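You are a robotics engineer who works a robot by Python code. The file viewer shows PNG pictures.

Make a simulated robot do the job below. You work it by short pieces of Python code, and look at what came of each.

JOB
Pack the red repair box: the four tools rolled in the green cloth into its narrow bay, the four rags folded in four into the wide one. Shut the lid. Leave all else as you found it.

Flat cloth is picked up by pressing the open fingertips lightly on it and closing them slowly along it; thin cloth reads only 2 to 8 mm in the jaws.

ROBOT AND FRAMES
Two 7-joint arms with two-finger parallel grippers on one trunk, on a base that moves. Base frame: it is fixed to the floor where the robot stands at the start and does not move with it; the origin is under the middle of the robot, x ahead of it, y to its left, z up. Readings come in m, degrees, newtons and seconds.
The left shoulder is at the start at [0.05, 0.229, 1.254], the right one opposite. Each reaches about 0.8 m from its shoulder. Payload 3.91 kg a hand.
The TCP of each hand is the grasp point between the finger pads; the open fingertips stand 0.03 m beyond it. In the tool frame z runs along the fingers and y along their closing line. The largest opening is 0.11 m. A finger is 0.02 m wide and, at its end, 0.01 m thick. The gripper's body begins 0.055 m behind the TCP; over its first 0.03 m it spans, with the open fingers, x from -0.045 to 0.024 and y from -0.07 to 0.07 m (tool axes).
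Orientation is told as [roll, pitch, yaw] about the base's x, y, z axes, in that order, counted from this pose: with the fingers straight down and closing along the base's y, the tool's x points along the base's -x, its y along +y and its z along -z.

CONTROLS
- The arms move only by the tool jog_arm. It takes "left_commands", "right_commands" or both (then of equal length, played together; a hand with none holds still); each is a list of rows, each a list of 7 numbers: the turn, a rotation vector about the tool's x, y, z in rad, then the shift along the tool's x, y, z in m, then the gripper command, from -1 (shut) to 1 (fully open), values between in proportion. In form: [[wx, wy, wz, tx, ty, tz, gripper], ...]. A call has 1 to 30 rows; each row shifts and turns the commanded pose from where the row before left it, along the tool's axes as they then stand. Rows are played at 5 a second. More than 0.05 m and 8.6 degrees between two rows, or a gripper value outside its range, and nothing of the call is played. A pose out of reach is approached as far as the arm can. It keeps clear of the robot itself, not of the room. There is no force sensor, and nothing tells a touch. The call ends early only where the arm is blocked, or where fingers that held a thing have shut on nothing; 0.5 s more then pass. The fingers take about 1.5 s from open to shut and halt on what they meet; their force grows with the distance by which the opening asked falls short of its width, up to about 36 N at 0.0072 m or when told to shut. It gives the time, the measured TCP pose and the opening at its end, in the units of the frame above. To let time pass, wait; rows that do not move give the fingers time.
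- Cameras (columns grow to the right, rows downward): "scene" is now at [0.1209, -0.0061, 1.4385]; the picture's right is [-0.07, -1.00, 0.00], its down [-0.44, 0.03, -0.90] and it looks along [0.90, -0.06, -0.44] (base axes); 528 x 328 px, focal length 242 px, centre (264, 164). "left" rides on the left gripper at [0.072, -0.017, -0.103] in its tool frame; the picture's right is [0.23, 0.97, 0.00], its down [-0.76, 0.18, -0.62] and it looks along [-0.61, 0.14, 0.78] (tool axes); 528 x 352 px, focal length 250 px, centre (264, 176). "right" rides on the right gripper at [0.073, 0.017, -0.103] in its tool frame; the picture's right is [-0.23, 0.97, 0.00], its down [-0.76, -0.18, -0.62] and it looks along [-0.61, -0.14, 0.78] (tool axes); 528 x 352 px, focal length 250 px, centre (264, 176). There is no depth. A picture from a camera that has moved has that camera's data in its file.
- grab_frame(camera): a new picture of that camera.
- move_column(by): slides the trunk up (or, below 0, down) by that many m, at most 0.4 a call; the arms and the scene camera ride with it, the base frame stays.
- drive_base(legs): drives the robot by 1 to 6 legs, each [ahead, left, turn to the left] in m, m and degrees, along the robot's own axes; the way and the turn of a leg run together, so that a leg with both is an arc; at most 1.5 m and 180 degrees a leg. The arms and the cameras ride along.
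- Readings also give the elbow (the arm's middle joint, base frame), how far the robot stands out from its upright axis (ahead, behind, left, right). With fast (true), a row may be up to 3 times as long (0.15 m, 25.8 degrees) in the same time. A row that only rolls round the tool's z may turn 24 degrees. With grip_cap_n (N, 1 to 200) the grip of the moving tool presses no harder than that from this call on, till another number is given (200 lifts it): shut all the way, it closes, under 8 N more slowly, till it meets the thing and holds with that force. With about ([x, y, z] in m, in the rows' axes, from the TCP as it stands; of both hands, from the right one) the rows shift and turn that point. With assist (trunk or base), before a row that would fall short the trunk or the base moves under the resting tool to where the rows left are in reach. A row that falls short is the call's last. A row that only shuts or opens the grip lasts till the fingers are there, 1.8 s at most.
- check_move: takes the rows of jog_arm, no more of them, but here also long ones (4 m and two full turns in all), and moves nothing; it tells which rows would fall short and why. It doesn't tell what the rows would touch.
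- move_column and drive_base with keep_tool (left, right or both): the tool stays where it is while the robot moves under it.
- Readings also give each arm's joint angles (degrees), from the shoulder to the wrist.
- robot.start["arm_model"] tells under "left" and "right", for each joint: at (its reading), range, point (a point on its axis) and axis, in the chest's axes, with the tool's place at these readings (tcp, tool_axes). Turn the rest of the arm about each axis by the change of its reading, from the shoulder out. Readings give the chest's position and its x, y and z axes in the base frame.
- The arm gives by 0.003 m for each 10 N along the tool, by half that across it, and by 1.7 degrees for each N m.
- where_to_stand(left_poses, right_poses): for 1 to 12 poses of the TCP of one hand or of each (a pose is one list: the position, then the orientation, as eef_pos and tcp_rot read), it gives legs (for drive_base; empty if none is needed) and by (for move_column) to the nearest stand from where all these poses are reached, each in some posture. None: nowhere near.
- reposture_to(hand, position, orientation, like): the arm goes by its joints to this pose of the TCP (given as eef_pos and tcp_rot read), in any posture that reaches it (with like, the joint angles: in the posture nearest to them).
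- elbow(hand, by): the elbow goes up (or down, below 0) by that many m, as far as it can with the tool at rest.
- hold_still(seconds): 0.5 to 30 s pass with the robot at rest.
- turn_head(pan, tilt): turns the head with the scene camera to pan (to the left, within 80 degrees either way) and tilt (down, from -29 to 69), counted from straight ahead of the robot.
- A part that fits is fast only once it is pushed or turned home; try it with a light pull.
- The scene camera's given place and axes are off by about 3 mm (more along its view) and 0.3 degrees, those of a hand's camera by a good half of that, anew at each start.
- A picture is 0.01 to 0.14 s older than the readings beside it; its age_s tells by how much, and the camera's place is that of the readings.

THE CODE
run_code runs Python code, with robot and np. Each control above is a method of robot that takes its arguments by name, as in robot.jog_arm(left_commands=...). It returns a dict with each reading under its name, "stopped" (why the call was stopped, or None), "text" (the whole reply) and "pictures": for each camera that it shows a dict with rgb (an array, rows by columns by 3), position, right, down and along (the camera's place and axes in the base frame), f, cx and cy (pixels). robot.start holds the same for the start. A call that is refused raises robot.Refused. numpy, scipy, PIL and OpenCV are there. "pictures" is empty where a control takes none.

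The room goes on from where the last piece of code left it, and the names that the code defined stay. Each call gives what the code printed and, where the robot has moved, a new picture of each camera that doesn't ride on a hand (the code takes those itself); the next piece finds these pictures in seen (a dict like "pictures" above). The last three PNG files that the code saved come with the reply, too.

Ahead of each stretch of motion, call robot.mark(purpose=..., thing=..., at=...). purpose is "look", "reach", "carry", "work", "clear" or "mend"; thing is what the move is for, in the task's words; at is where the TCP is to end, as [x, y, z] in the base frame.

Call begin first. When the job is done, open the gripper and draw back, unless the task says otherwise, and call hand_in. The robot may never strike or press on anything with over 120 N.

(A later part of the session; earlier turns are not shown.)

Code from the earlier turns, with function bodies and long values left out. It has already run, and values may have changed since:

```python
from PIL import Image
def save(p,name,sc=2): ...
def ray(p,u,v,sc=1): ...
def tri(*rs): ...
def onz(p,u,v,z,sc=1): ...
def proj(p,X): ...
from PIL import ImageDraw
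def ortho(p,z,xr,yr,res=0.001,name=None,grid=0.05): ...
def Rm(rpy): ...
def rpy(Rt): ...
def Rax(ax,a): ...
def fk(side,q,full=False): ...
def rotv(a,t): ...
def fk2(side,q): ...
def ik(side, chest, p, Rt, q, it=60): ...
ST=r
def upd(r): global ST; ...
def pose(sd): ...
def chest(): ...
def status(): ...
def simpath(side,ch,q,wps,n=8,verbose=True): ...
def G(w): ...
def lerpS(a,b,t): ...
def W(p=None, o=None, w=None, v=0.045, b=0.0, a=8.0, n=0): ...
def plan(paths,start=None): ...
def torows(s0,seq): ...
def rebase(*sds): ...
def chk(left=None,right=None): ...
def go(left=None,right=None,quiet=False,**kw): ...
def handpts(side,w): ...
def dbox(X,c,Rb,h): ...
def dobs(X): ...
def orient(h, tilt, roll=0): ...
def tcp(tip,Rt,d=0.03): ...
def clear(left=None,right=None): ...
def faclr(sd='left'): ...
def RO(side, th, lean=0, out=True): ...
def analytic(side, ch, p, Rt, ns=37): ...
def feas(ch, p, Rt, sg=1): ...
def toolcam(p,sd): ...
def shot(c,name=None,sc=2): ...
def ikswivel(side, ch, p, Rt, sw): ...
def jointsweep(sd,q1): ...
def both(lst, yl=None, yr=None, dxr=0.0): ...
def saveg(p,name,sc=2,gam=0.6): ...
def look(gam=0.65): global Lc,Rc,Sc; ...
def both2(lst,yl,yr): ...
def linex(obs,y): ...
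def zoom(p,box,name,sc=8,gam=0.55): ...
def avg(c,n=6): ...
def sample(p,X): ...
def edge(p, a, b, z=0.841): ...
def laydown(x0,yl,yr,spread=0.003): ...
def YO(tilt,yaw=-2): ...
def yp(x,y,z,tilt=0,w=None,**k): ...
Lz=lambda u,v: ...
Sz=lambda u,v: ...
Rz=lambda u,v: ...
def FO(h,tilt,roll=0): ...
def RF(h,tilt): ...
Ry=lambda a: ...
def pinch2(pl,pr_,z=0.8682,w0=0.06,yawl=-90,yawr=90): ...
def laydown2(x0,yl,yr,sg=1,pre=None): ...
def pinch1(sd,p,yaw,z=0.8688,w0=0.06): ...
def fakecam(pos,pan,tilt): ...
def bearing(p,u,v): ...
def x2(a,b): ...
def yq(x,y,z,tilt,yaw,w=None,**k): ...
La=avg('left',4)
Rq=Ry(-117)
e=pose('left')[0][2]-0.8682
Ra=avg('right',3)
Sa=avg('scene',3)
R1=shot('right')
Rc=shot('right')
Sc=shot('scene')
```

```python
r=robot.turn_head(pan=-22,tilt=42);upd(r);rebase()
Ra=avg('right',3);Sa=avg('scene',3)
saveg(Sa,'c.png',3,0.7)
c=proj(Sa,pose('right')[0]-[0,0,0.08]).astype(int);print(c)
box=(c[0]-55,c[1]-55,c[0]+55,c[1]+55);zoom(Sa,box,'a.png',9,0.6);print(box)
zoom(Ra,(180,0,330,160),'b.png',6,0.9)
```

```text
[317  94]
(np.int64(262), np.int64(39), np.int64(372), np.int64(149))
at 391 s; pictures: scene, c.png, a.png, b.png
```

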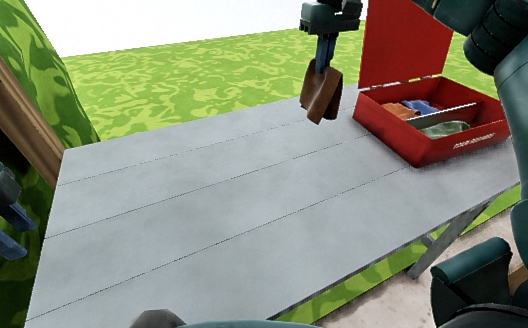

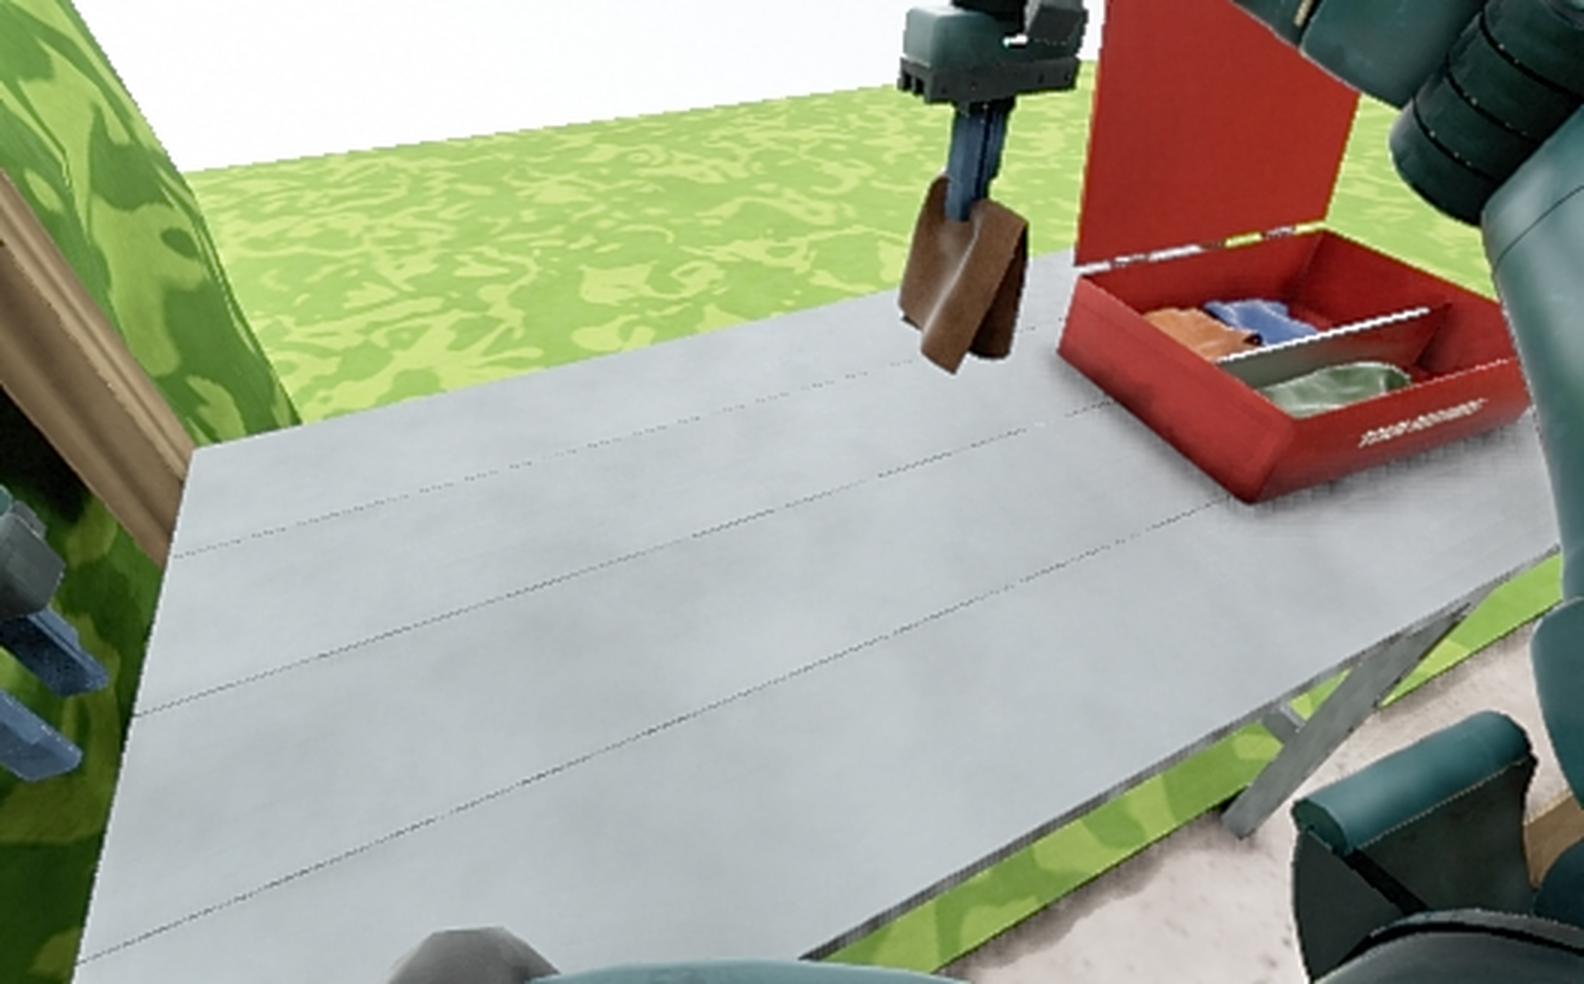

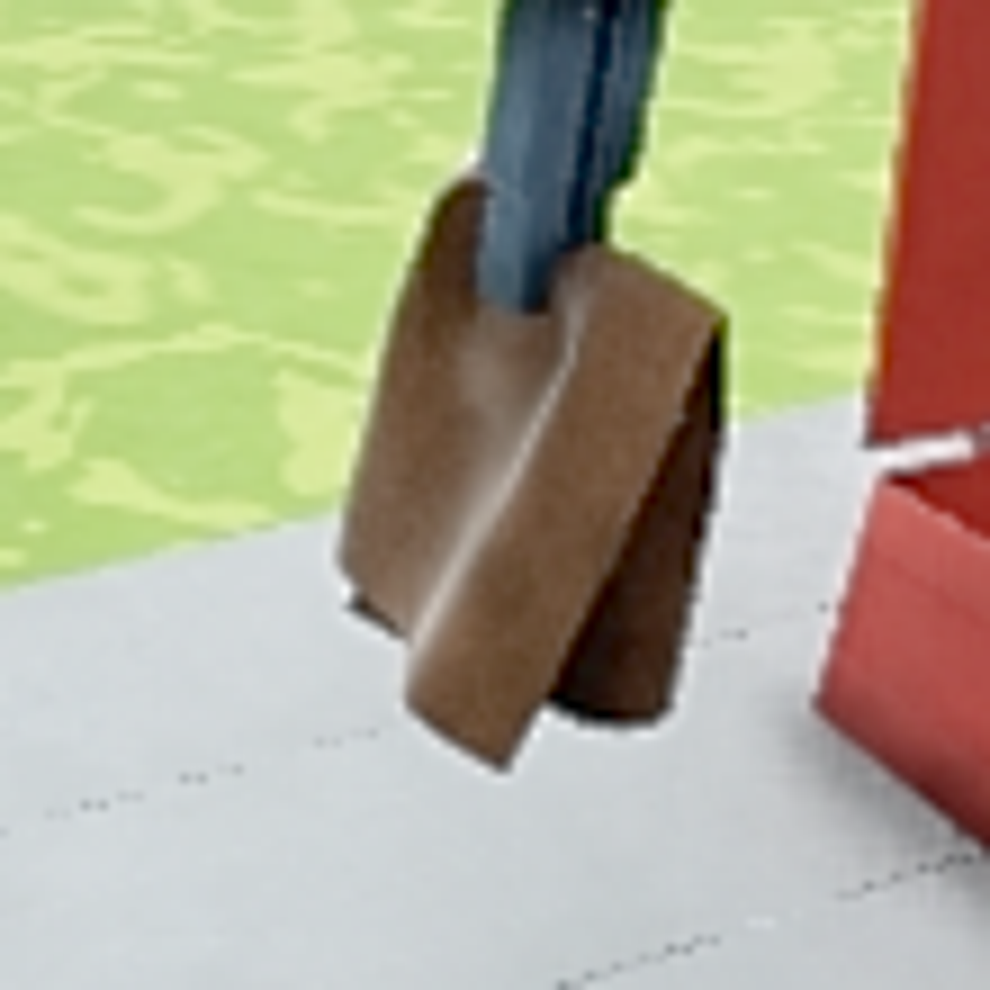

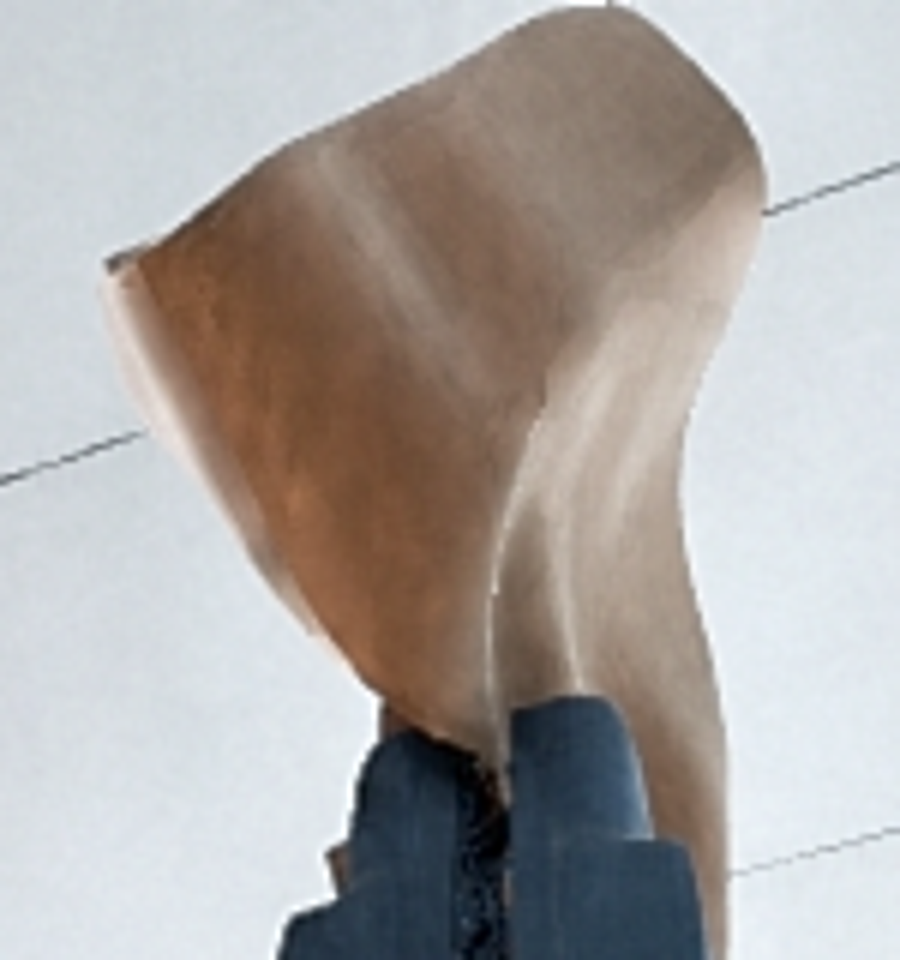

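```python
Sz=lambda u,v:ray(Sa,262+u/9,39+v/9);Rz=lambda u,v:ray(Ra,180+u/6,v/6)
p=pose('right')[0]-[0,0,0.03]
lo=tri(Sz(505,770),Rz(600,5));print('low',lo,lo[0]-p)
t=tri(Sz(722,318),Rz(112,265));print('near top',t,t[0]-p)
t=tri(Sz(408,695),Rz(765,185));print('bulge',t,t[0]-p)
if lo[0][2]>0.955:
    robot.mark(purpose='carry',thing='brown rag',at=[0.716,-0.085,0.91])
    r=robot.drive_base(legs=[[0.036,-0.545,0]]);upd(r);rebase();print(r['stopped']);status()
Rc=avg('right',3);Sc=avg('scene',3);saveg(Rc,'b.png',2,0.7);saveg(Sc,'c.png',3,0.7)
```

```text
low (array([0.6213, 0.3853, 0.9826]), [0.001, 0.001]) [-0.0542  0.0252 -0.0971]
near top (array([0.6195, 0.3469, 1.0965]), [0.0003, 0.0003]) [-0.056  -0.0132  0.0168]
bulge (array([0.6444, 0.4015, 0.9956]), [0.0002, 0.0002]) [-0.0311  0.0414 -0.0841]
None
left [0.581, 0.4236, 0.9745] [-0.3, 0.2, -90.2] w 0.0403 q [119.2, 52.4, -121.3, 109.5, 104.3, -77.9, -38.9] elb [0.383, 0.6401, 1.224]
right [0.7053, -0.1816, 1.11] [0.0, 0.1, -1.9] w 0.0031 q [110.7, 41.3, -95.9, 57.7, 99.1, -105.1, 18.0] elb [0.4229, -0.2429, 1.2201]
base [0.1458, 0.1817, -0.3] chest [0.146, 0.1786, 1.1346] t 396.6 stopped None
at 397 s; pictures: scene, b.png, c.png
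```

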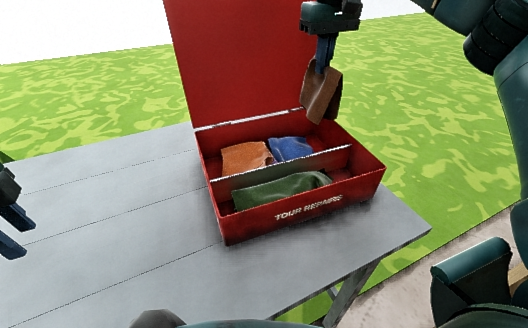

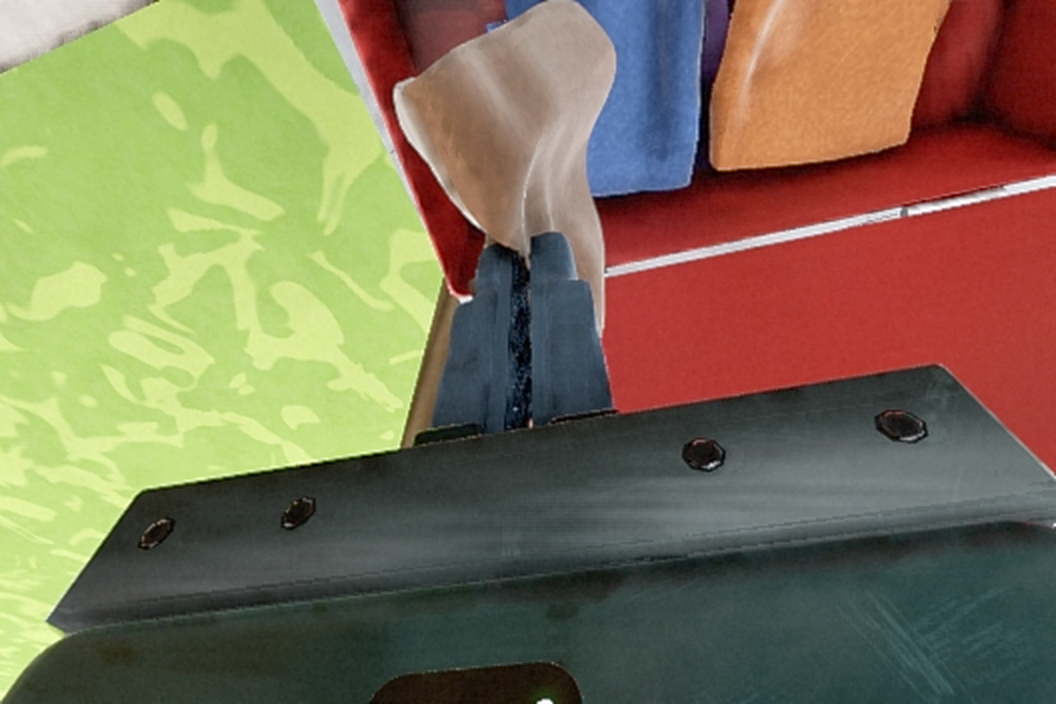

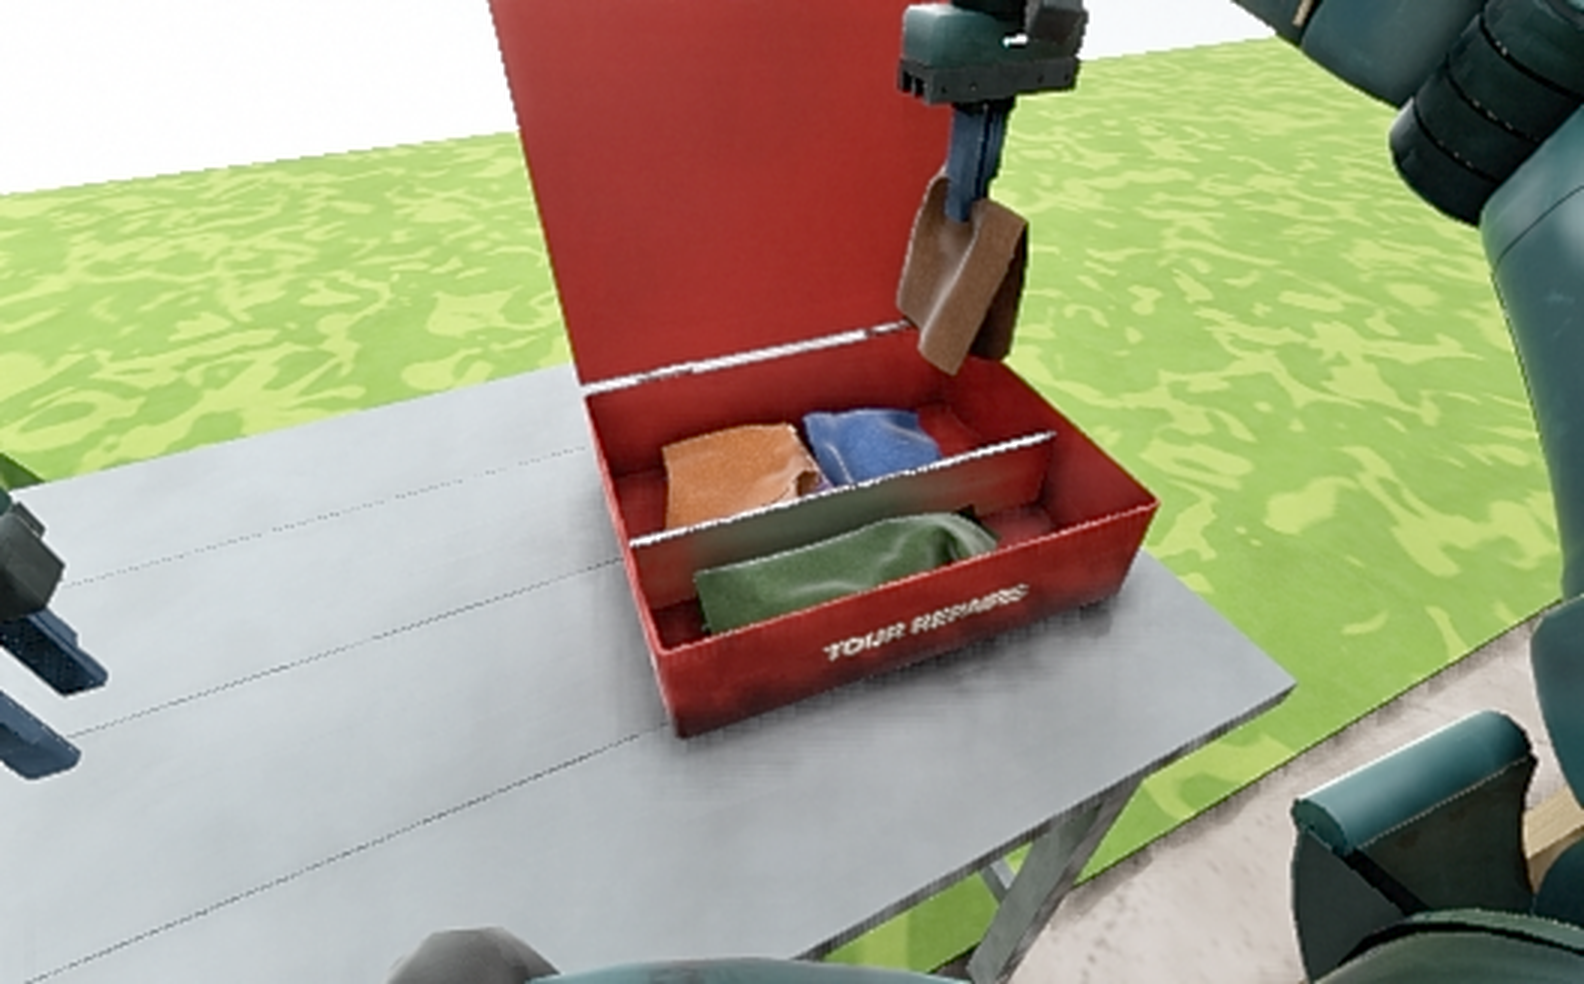

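```python
wd=[yp(0.709,-0.203,1.015,0,None,v=0.025,b=0.012),yp(0.709,-0.222,0.967,0,None,v=0.02,b=0.012),yp(0.709,-0.222,0.939,0,None,v=0.015,b=0.006),yp(0.710,-0.145,0.929,14,None,v=0.02,b=0.015),yp(0.711,-0.105,0.889,31,None,v=0.02,b=0.004),yp(0.711,-0.099,0.883,39,None,v=0.02,a=6)]
wu=[yp(0.711,-0.097,0.888,39,0.02,n=2),yp(0.711,-0.068,0.92,33,0.026,v=0.02,b=0.015),yp(0.70,-0.075,0.97,10,0.04,b=0.02),yp(0.68,-0.115,0.995,0,0.05)]
r=chk(None,wd+wu)
if 'every row' in r['text']:
    robot.mark(purpose='carry',thing='brown rag',at=[0.711,-0.08,0.906])
    go(None,wd)
Rc=avg('right',2);Sc=avg('scene',2);saveg(Rc,'b.png',2,0.7);zoom(Sc,(185,90,395,250),'c.png',6,0.7)
```

```text
rows 25 | every row is in reach
right rows 16 [ 0.7111 -0.0798  0.9067] [-38.9, -0.2, -2.0] err mm [-0.6  0.3  0.4] deg 0.2 w 0.0031 q [93.7, 19.4, -113.4, 65.5, 75.8, -99.7, 46.9] elb [0.4909, -0.1401, 1.146] cz 1.1346 t 401.5
at 402 s; pictures: scene, b.png, c.png
```

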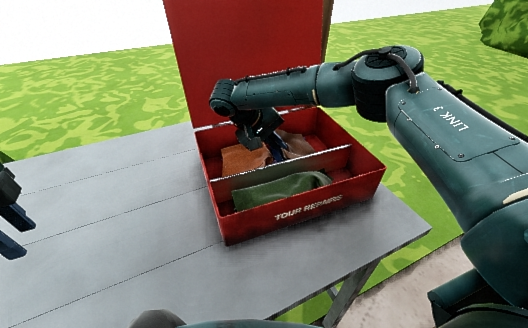

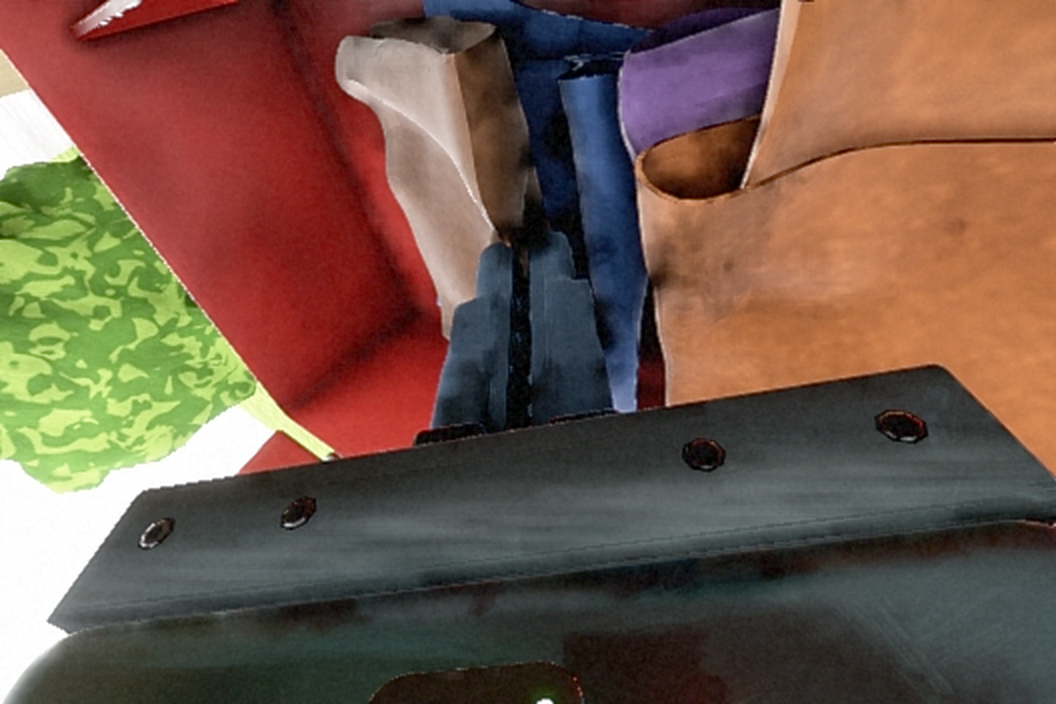

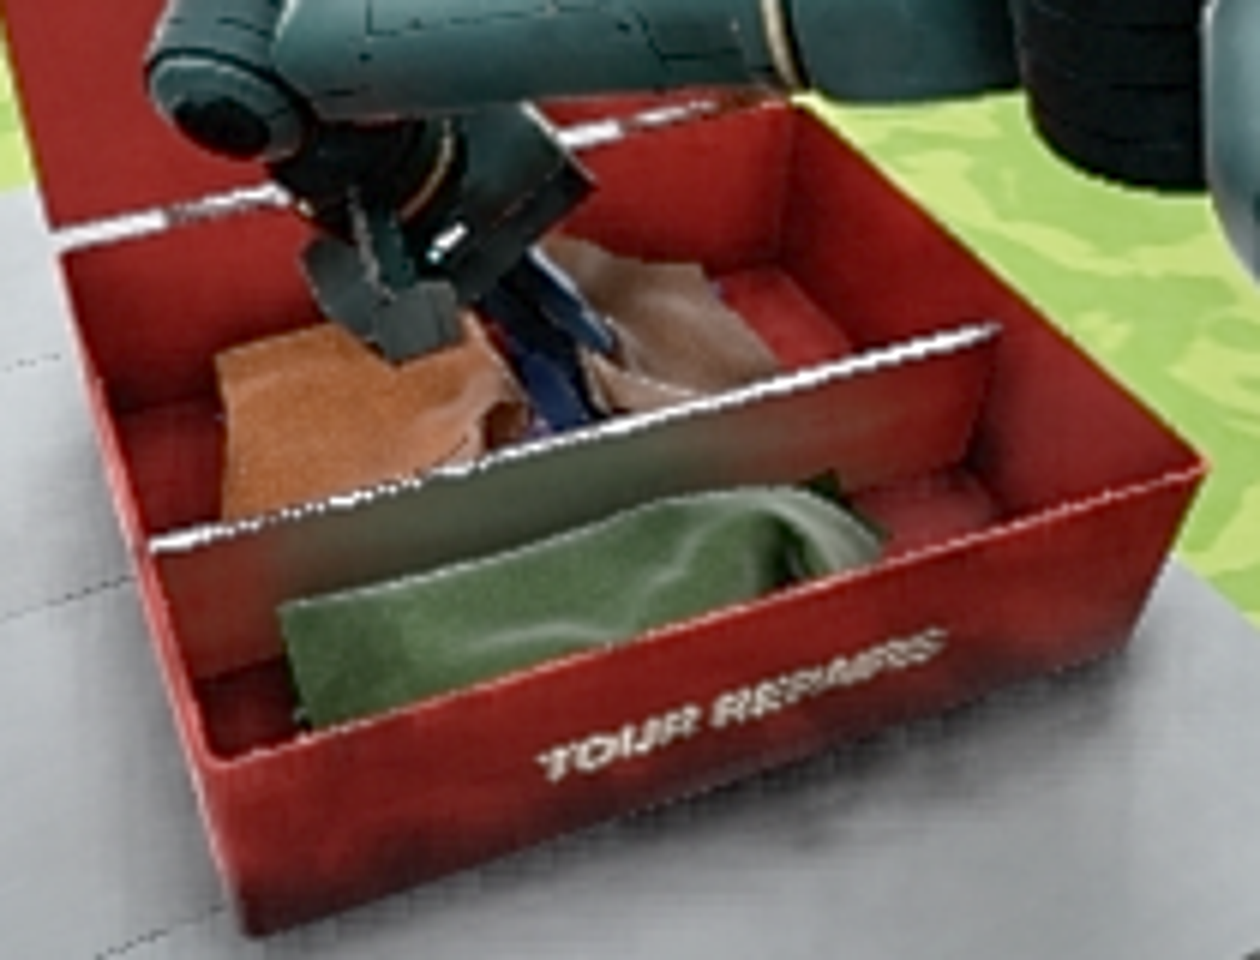

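```python
Rc=avg('right',6);zoom(Rc,(155,0,335,180),'b.png',6,0.5)
for z in (0.855,0.87): print(z,[onz(Rc,u,v,z,2)[:2] for u,v in ((340,50),(372,28),(430,18),(495,27),(450,55),(440,310))])
```

```text
0.855 [array([ 0.6479, -0.1942]), array([ 0.6445, -0.1703]), array([ 0.6465, -0.1406]), array([ 0.6526, -0.1158]), array([ 0.6568, -0.137 ]), array([ 0.7662, -0.203 ])]
0.87 [array([ 0.6473, -0.17  ]), array([ 0.6444, -0.1492]), array([ 0.6461, -0.1233]), array([ 0.6514, -0.1016]), array([ 0.6551, -0.1201]), array([ 0.7506, -0.1777])]
at 403 s; pictures: b.png
```

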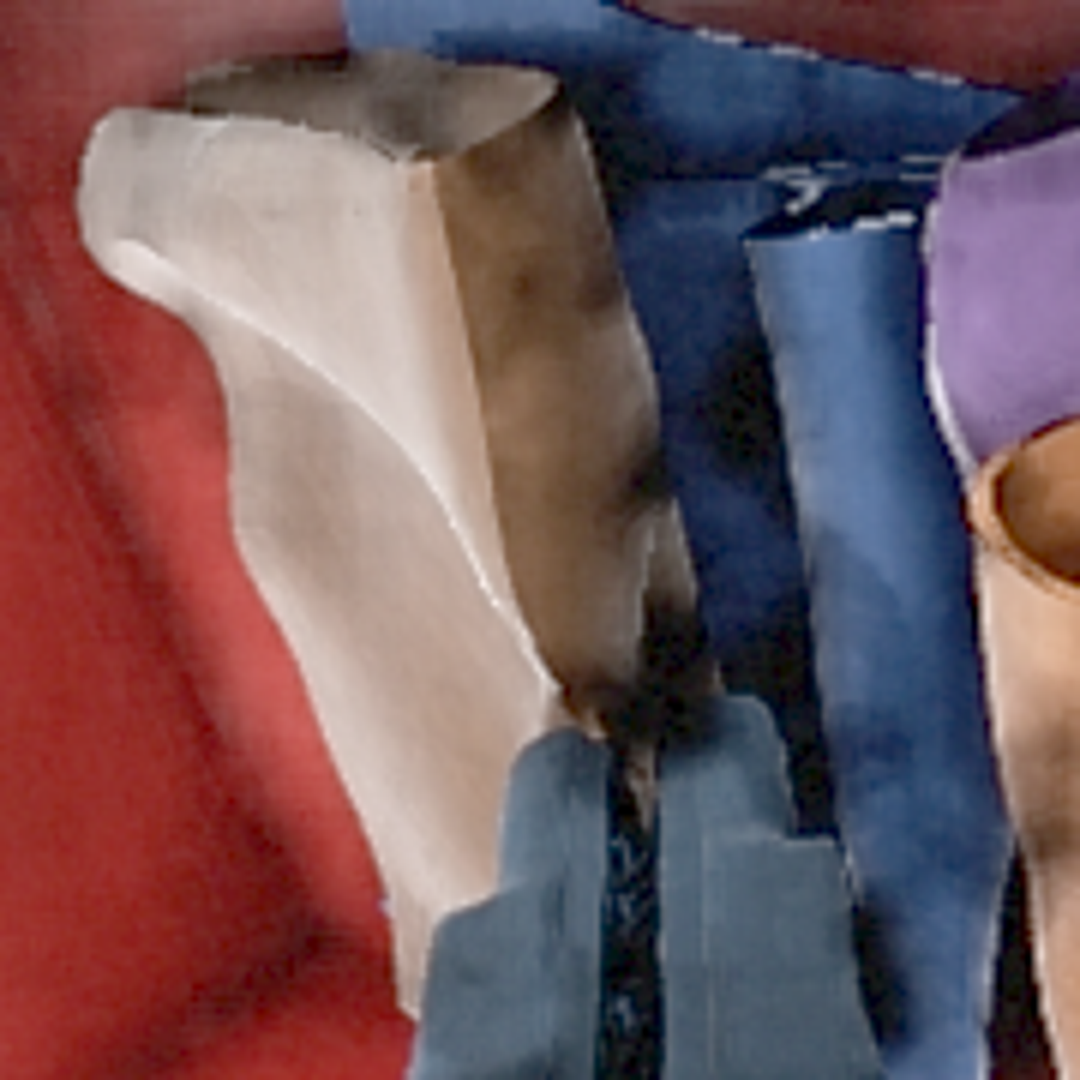

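```python
robot.mark(purpose='clear',thing='brown rag',at=[0.68,-0.115,1.025])
go(None,wu)
Rc=avg('right',3);Sc=avg('scene',3);saveg(Rc,'b.png',2,0.7);zoom(Sc,(185,90,395,250),'c.png',6,0.7)
ortho(Rc,0.865,(0.50,0.84),(-0.26,0.14),0.0004,'a.png',0.02)
```

```text
right rows 9 [ 0.6802 -0.1148  1.0254] [0.1, -0.1, -2.0] err mm [0.2 0.2 0.4] deg 0.1 w 0.0499 q [101.5, 45.4, -93.3, 78.8, 97.0, -96.3, 34.9] elb [0.4191, -0.2601, 1.18] cz 1.1348 t 405.2
at 405 s; pictures: scene, b.png, c.png, a.png
```

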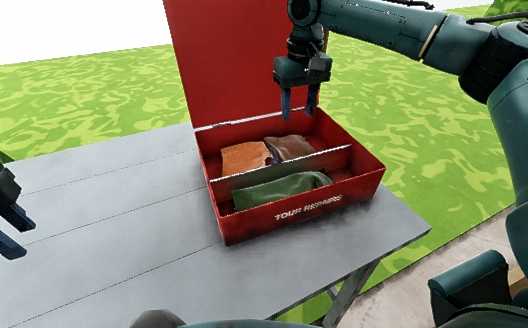

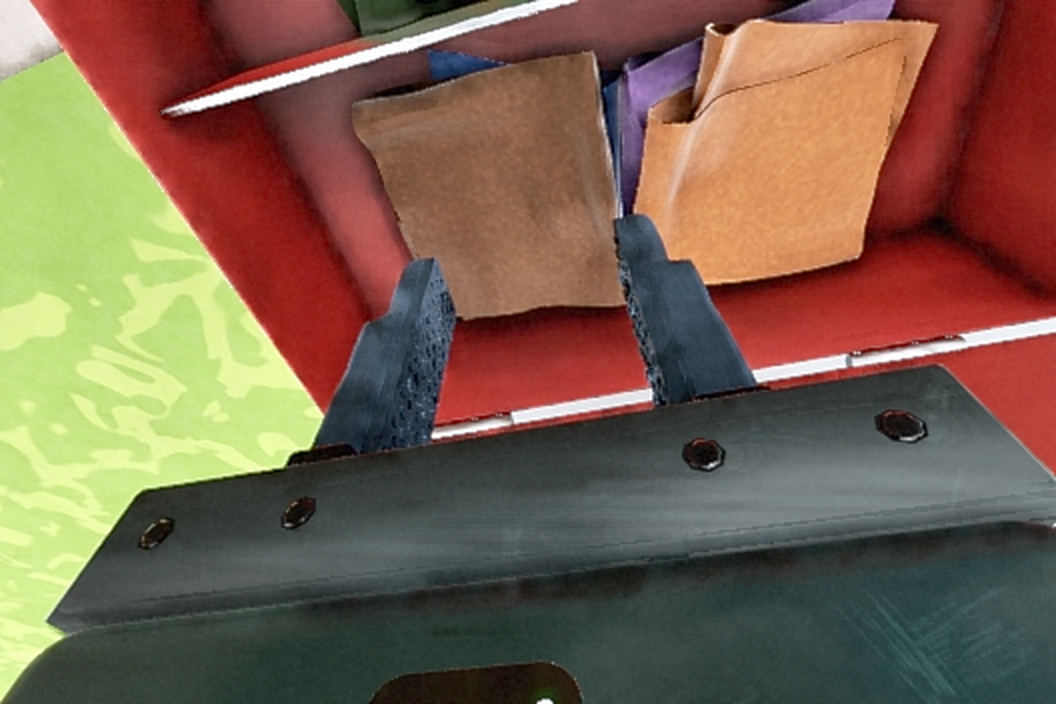

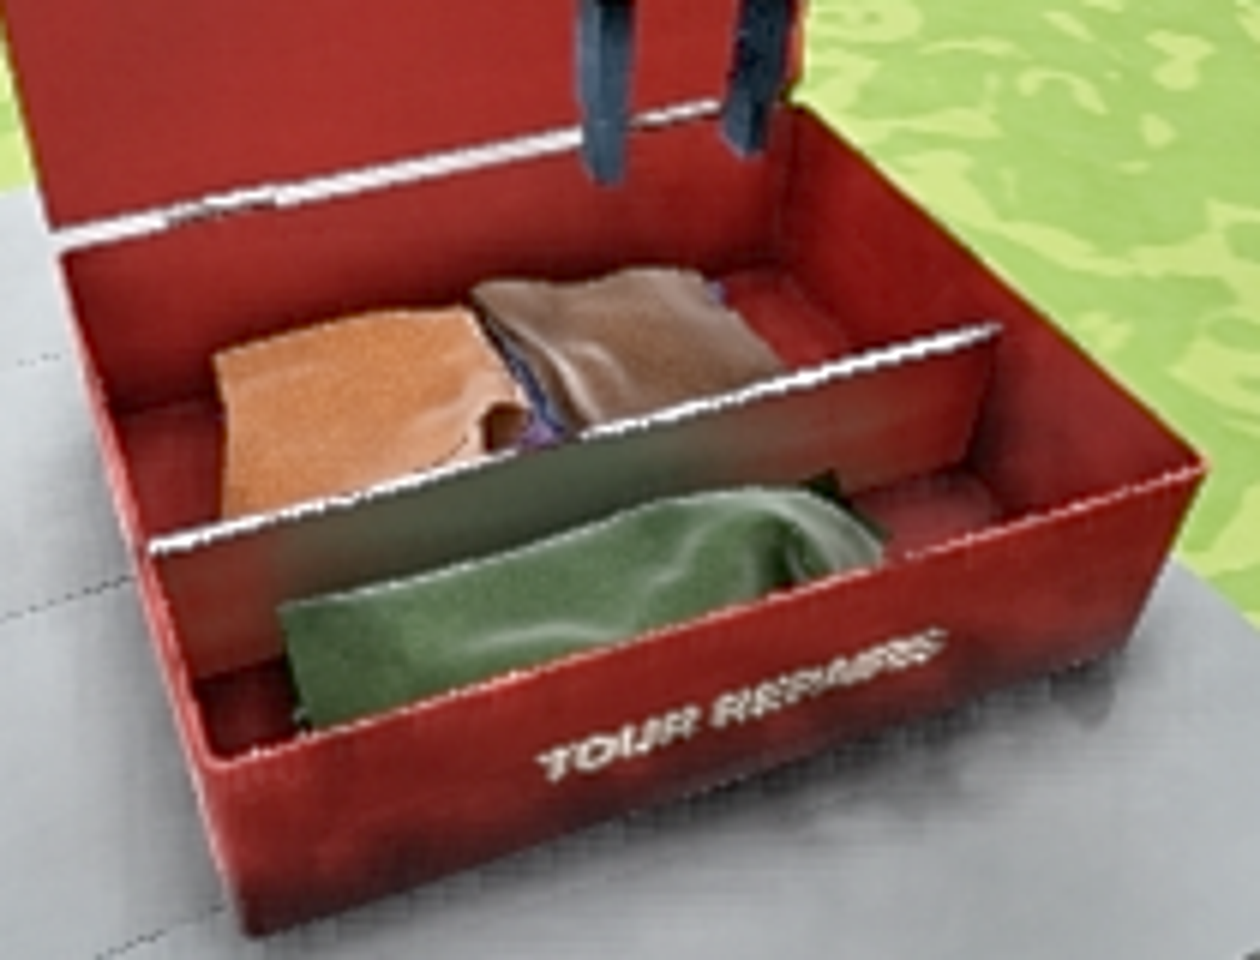

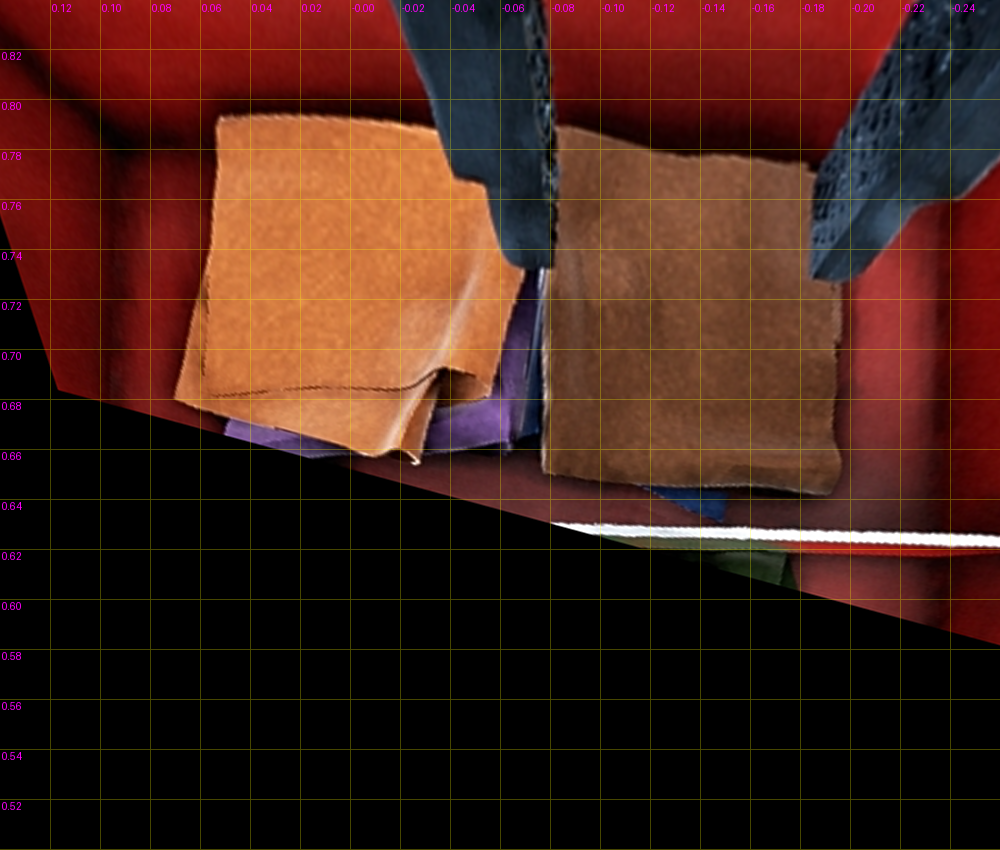

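```python
Sprev=Sc
r=robot.turn_head(pan=-22,tilt=30);upd(r);rebase()
Sa=avg('scene',4)
I=Image.fromarray((255*(Sa['rgb']/255.)**0.8).astype('u1')).resize((1584,984),Image.BICUBIC);d=ImageDraw.Draw(I)
for X in ([0.879,0.110,1.223],[0.855,-0.255,1.227],[0.807,0.115,0.94],[0.795,-0.25,0.94],[0.515,0.12,0.94],[0.504,-0.244,0.94]):
    u,v=(proj(Sa,X)+0.5)*3;d.ellipse([u-4,v-4,u+4,v+4],outline=(0,255,255))
I.save('c.png')
```

```text
at 406 s; pictures: scene, c.png
```

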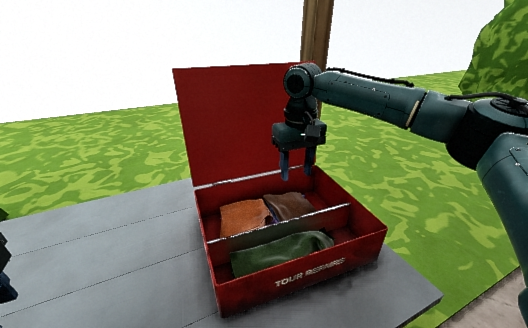

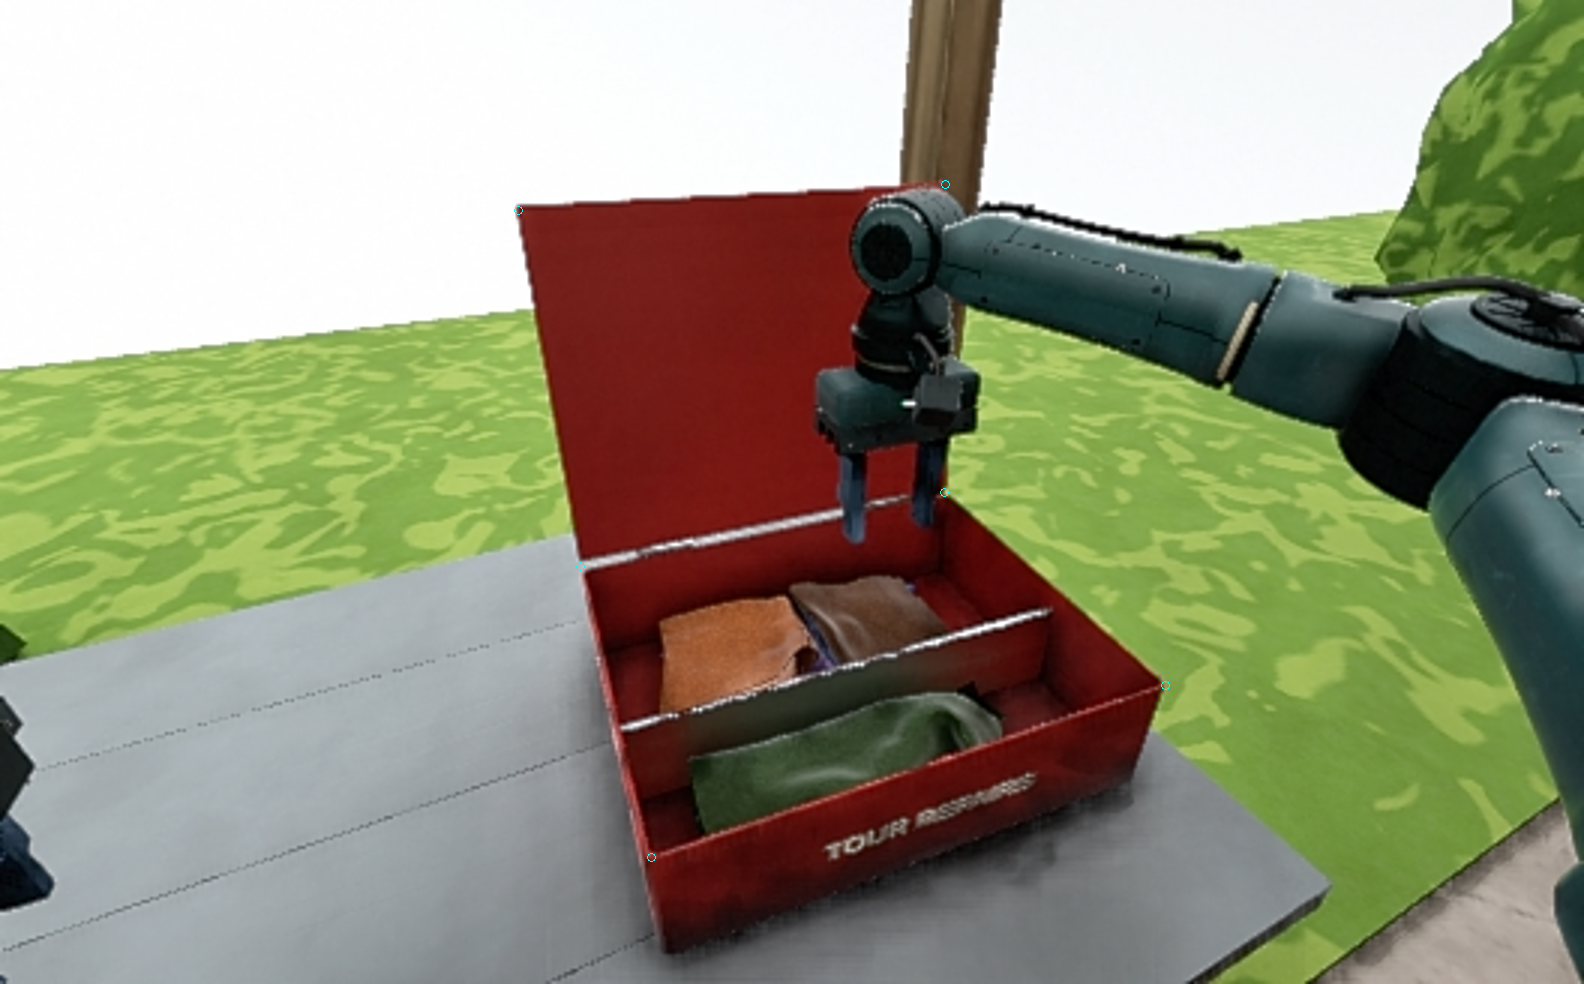

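```python
BY=-1.8;Rb=Rax('z',BY);Hc=np.array([0.7997,-0.11,0.942]);LL=0.291
def fork(al,ph,a=0.03,slack=0.009,back=0.0,wmin=0.018,**k):
    A,P=np.radians(al),np.radians(ph);rel=A-P
    E=Hc+Rb@np.array([-np.cos(A),0,np.sin(A)])*LL
    d=Rb@np.array([np.cos(P),0,-np.sin(P)]);n=Rb@np.array([np.sin(P),0,np.cos(P)])
    tip=E+(a-back)*d-n*a*np.tan(rel)/2
    w=max(wmin,a*abs(np.tan(rel))+0.003/np.cos(rel)+slack)
    R_=Rb@RO('right',-(90-ph))
    return W(tcp(tip,R_),R_,w,**k)
pre=fork(102.7,47,slack=0.02,back=0.06)
wa=[W([0.70,-0.11,1.15],Rax('y',-18)@Ry(40),0.06,b=0.04,a=8.4),pre]
arc=[fork(102.7,47,slack=0.016,v=0.02)]+[fork(al,ph,v=0.022,b=0.01) for al,ph in ((97,47),(90,47),(80,47),(70,46),(60,45),(50,43),(40,43),(30,44),(20,47),(12,50),(6,52))]
print([ (w['p'].round(3),round(w['w'],3)) for w in [pre]+arc])
r=chk(None,wa+arc)
simpath('right',chest(),np.array(ST['right_joint angles']),[(w['p'],w['o']) for w in wa+arc])
# clearance of the way in from the lid plane
s0,seq=plan({'right':wa});nl=Rb@np.array([-np.sin(np.radians(102.7)),0,-np.cos(np.radians(102.7))]);ul=Rb@np.array([-np.cos(np.radians(102.7)),0,np.sin(np.radians(102.7))])
for s_ in seq:
    p,Rt,g=s_['right'];X=p+handpts('right',(g+1)*0.055)@Rt.T-Hc
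    print(np.hypot(X@nl,np.maximum(0,X@ul-LL)).min().round(3),end=' ')
```

```text
[(array([ 0.807, -0.11 ,  1.255]), np.float64(0.069)), (array([ 0.848, -0.112,  1.211]), np.float64(0.065)), (array([ 0.822, -0.111,  1.219]), np.float64(0.049)), (array([ 0.789, -0.11 ,  1.223]), np.float64(0.041)), (array([ 0.742, -0.108,  1.222]), np.float64(0.032)), (array([ 0.695, -0.107,  1.211]), np.float64(0.026)), (array([ 0.651, -0.105,  1.191]), np.float64(0.02)), (array([ 0.611, -0.104,  1.164]), 0.018), (array([ 0.577, -0.103,  1.13 ]), 0.018), (array([ 0.55 , -0.102,  1.09 ]), np.float64(0.02)), (array([ 0.532, -0.102,  1.047]), np.float64(0.028)), (array([ 0.524, -0.101,  1.01 ]), np.float64(0.036)), (array([ 0.523, -0.101,  0.982]), np.float64(0.044))]
rows 37 | right hand would fall short: row 28, 29, 30 (row 28: joint 4 at its end (1 is at the shoulder); short by 0.034 m and 2.0 degrees; the last pose is in reach with the trunk moved by -0.1 m; with assist the robot looks for a place from which the rows are in reach)
[ 0.7  -0.11  1.15] [-11.8  -13.69  41.42] err 0.0000 [112.  46. -88.  81.  92. -96.  -6.] elb [ 0.41 -0.26  1.22]
[ 0.807 -0.11   1.255] [-43.    0.   88.2] err 0.0000 [116.  34. -86.  59.  80. -78. -64.] elb [ 0.43 -0.21  1.25]
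[ 0.848 -0.112  1.211] [-43.    0.   88.2] err 0.0001 [111.  30. -87.  51.  79. -72. -67.] elb [ 0.45 -0.19  1.24]
[ 0.822 -0.111  1.219] [-43.    0.   88.2] err 0.0000 [113.  35. -87.  60.  79. -74. -63.] elb [ 0.44 -0.21  1.24]
[ 0.789 -0.11   1.223] [-43.    0.   88.2] err 0.0000 [114.  40. -87.  71.  79. -77. -58.] elb [ 0.42 -0.24  1.24]
[ 0.742 -0.108  1.222] [-43.    0.   88.2] err 0.0000 [116.  48. -87.  85.  79. -80. -51.] elb [ 0.39 -0.27  1.24]
[ 0.695 -0.107  1.211] [-44.    0.   88.2] err 0.0000 [117.  55. -86.  98.  78. -82. -45.] elb [ 0.37 -0.29  1.23]
[ 0.651 -0.105  1.191] [-45.    0.   88.2] err 0.0000 [117.  62. -86. 111.  77. -83. -39.] elb [ 0.34 -0.31  1.21]
[ 0.611 -0.104  1.164] [-47.    0.   88.2] err 0.0001 [117.  69. -87. 124.  75. -82. -33.] elb [ 0.31 -0.33  1.19]
[ 0.577 -0.103  1.13 ] [-47.    0.   88.2] err 0.0001 [115.  74. -88. 133.  72. -81. -28.] elb [ 0.29 -0.34  1.18]
[ 0.55  -0.102  1.09 ] [-46.    0.   88.2] err 0.0009 [112.  79. -90. 141.  68. -80. -25.] elb [ 0.27 -0.35  1.16]
[ 0.532 -0.102  1.047] [-43.    0.   88.2] err 0.0188 [108.  80. -93. 141.  67. -78. -25.] elb [ 0.26 -0.35  1.16]
[ 0.524 -0.101  1.01 ] [-40.    0.   88.2] err 0.0235 [102.  81. -95. 141.  63. -75. -25.] elb [ 0.26 -0.35  1.15]
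[ 0.523 -0.101  0.982] [-38.    0.   88.2] err 0.0234 [ 96.  81. -96. 141.  59. -73. -23.] elb [ 0.26 -0.35  1.14]
0.101 0.101 0.101 0.102 0.098 0.091 0.081 0.068 0.056 0.044 0.032 0.027 0.033
at 406 s; pictures: scene
```

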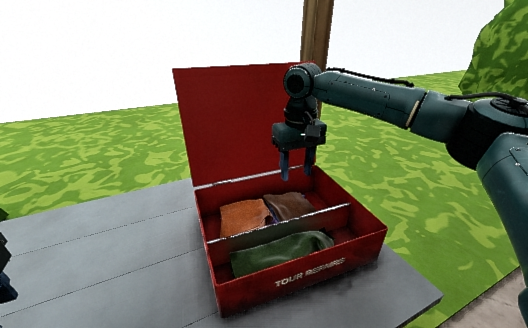

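```python
Hc=np.array([0.7984,-0.15,0.942])
def fork(al,ph,a=0.03,slack=0.009,back=0.0,wmin=0.018,be=0,**k):
    A,P=np.radians(al),np.radians(ph);rel=A-P
    E=Hc+Rb@np.array([-np.cos(A),0,np.sin(A)])*LL
    d=Rb@np.array([np.cos(P),0,-np.sin(P)]);n=Rb@np.array([np.sin(P),0,np.cos(P)])
    tip=E+(a-back)*d-n*a*np.tan(rel)/2
    ae=a+0.01*np.sin(np.radians(be))*0.5
    w=max(wmin,ae*abs(np.tan(rel))+0.003/np.cos(rel)+slack)
    R_=Rb@RO('right',-(90-ph),be)
    return W(tcp(tip,R_),R_,w,**k)
pre=fork(102.7,47,slack=0.02,back=0.06)
wa=[W([0.70,-0.135,1.15],Rax('y',-18)@Ry(40),0.06,b=0.04,a=8.4),pre]
SCH=((97,47,0),(90,47,0),(80,47,0),(70,46,3),(60,45,7),(50,44,11),(40,44,15),(30,45,19),(20,47,22),(12,49,24),(6,50,25))
arc=[fork(102.7,47,slack=0.016,v=0.02)]+[fork(al,ph,be=be,v=0.022,b=0.01) for al,ph,be in SCH]
r=chk(None,wa+arc)
simpath('right',chest(),np.array(ST['right_joint angles']),[(w['p'],w['o']) for w in wa+arc[::3]+arc[-1:]])
if 'every row' in r['text']:
    robot.mark(purpose='reach',thing='lid',at=list(arc[0]['p']))
    go(None,wa)
    Ra=avg('right',3);Sa=avg('scene',3)
    def lidpts(al):
        A=np.radians(al);return [Hc+Rb@np.array([-np.cos(A)*LL,y,np.sin(A)*LL]) for y in np.linspace(-0.1,0.26,13)]
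    def over(p,X,name,sc):
        I=Image.fromarray((255*(p['rgb']/255.)**0.7).astype('u1')).resize((p['rgb'].shape[1]*sc,p['rgb'].shape[0]*sc),Image.BICUBIC);d=ImageDraw.Draw(I)
        for x in X:
            if (np.array(x)-p['position'])@p['along']>0.01:
                u,v=(proj(p,x)+0.5)*sc;d.ellipse([u-3,v-3,u+3,v+3],outline=(0,255,255))
        I.save(name)
    over(Ra,lidpts(102.7),'b.png',2);over(Sa,lidpts(102.7),'c.png',3)
```

```text
rows 37 | every row is in reach
[ 0.7   -0.135  1.15 ] [-11.8  -13.69  41.42] err 0.0000 [112.  48. -88.  79.  92. -96.  -9.] elb [ 0.4  -0.27  1.22]
[ 0.805 -0.15   1.255] [-43.    0.   88.2] err 0.0000 [116.  38. -86.  57.  81. -78. -69.] elb [ 0.42 -0.23  1.25]
[ 0.846 -0.152  1.211] [-43.    0.   88.2] err 0.0002 [111.  33. -87.  48.  81. -72. -72.] elb [ 0.45 -0.21  1.23]
[ 0.741 -0.148  1.222] [-43.    0.   88.2] err 0.0003 [116.  52. -86.  83.  80. -80. -57.] elb [ 0.38 -0.28  1.23]
[ 0.611 -0.15   1.163] [-46.53  -7.62  96.16] err 0.0000 [113.  79. -83. 118.  87. -72. -51.] elb [ 0.26 -0.35  1.17]
[ 0.532 -0.153  1.045] [-45.16 -15.9  103.61] err 0.0000 [103. 102. -93. 134.  93. -52. -65.] elb [ 0.15 -0.36  1.12]
[ 0.522 -0.154  0.98 ] [-42.79 -18.89 104.89] err 0.0002 [  98.  105. -102.  133.   92.  -42.  -72.] elb [ 0.14 -0.36  1.12]
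right rows 13 [ 0.8048 -0.1497  1.2553] [-43.0, 0.0, 88.4] err mm [-0.6  0.5  0.5] deg 0.2 w 0.0701 q [116.8, 37.2, -86.9, 56.9, 82.2, -77.7, -69.0] elb [0.423, -0.2251, 1.252] cz 1.1346 t 409.5
at 410 s; pictures: scene, b.png, c.png
```

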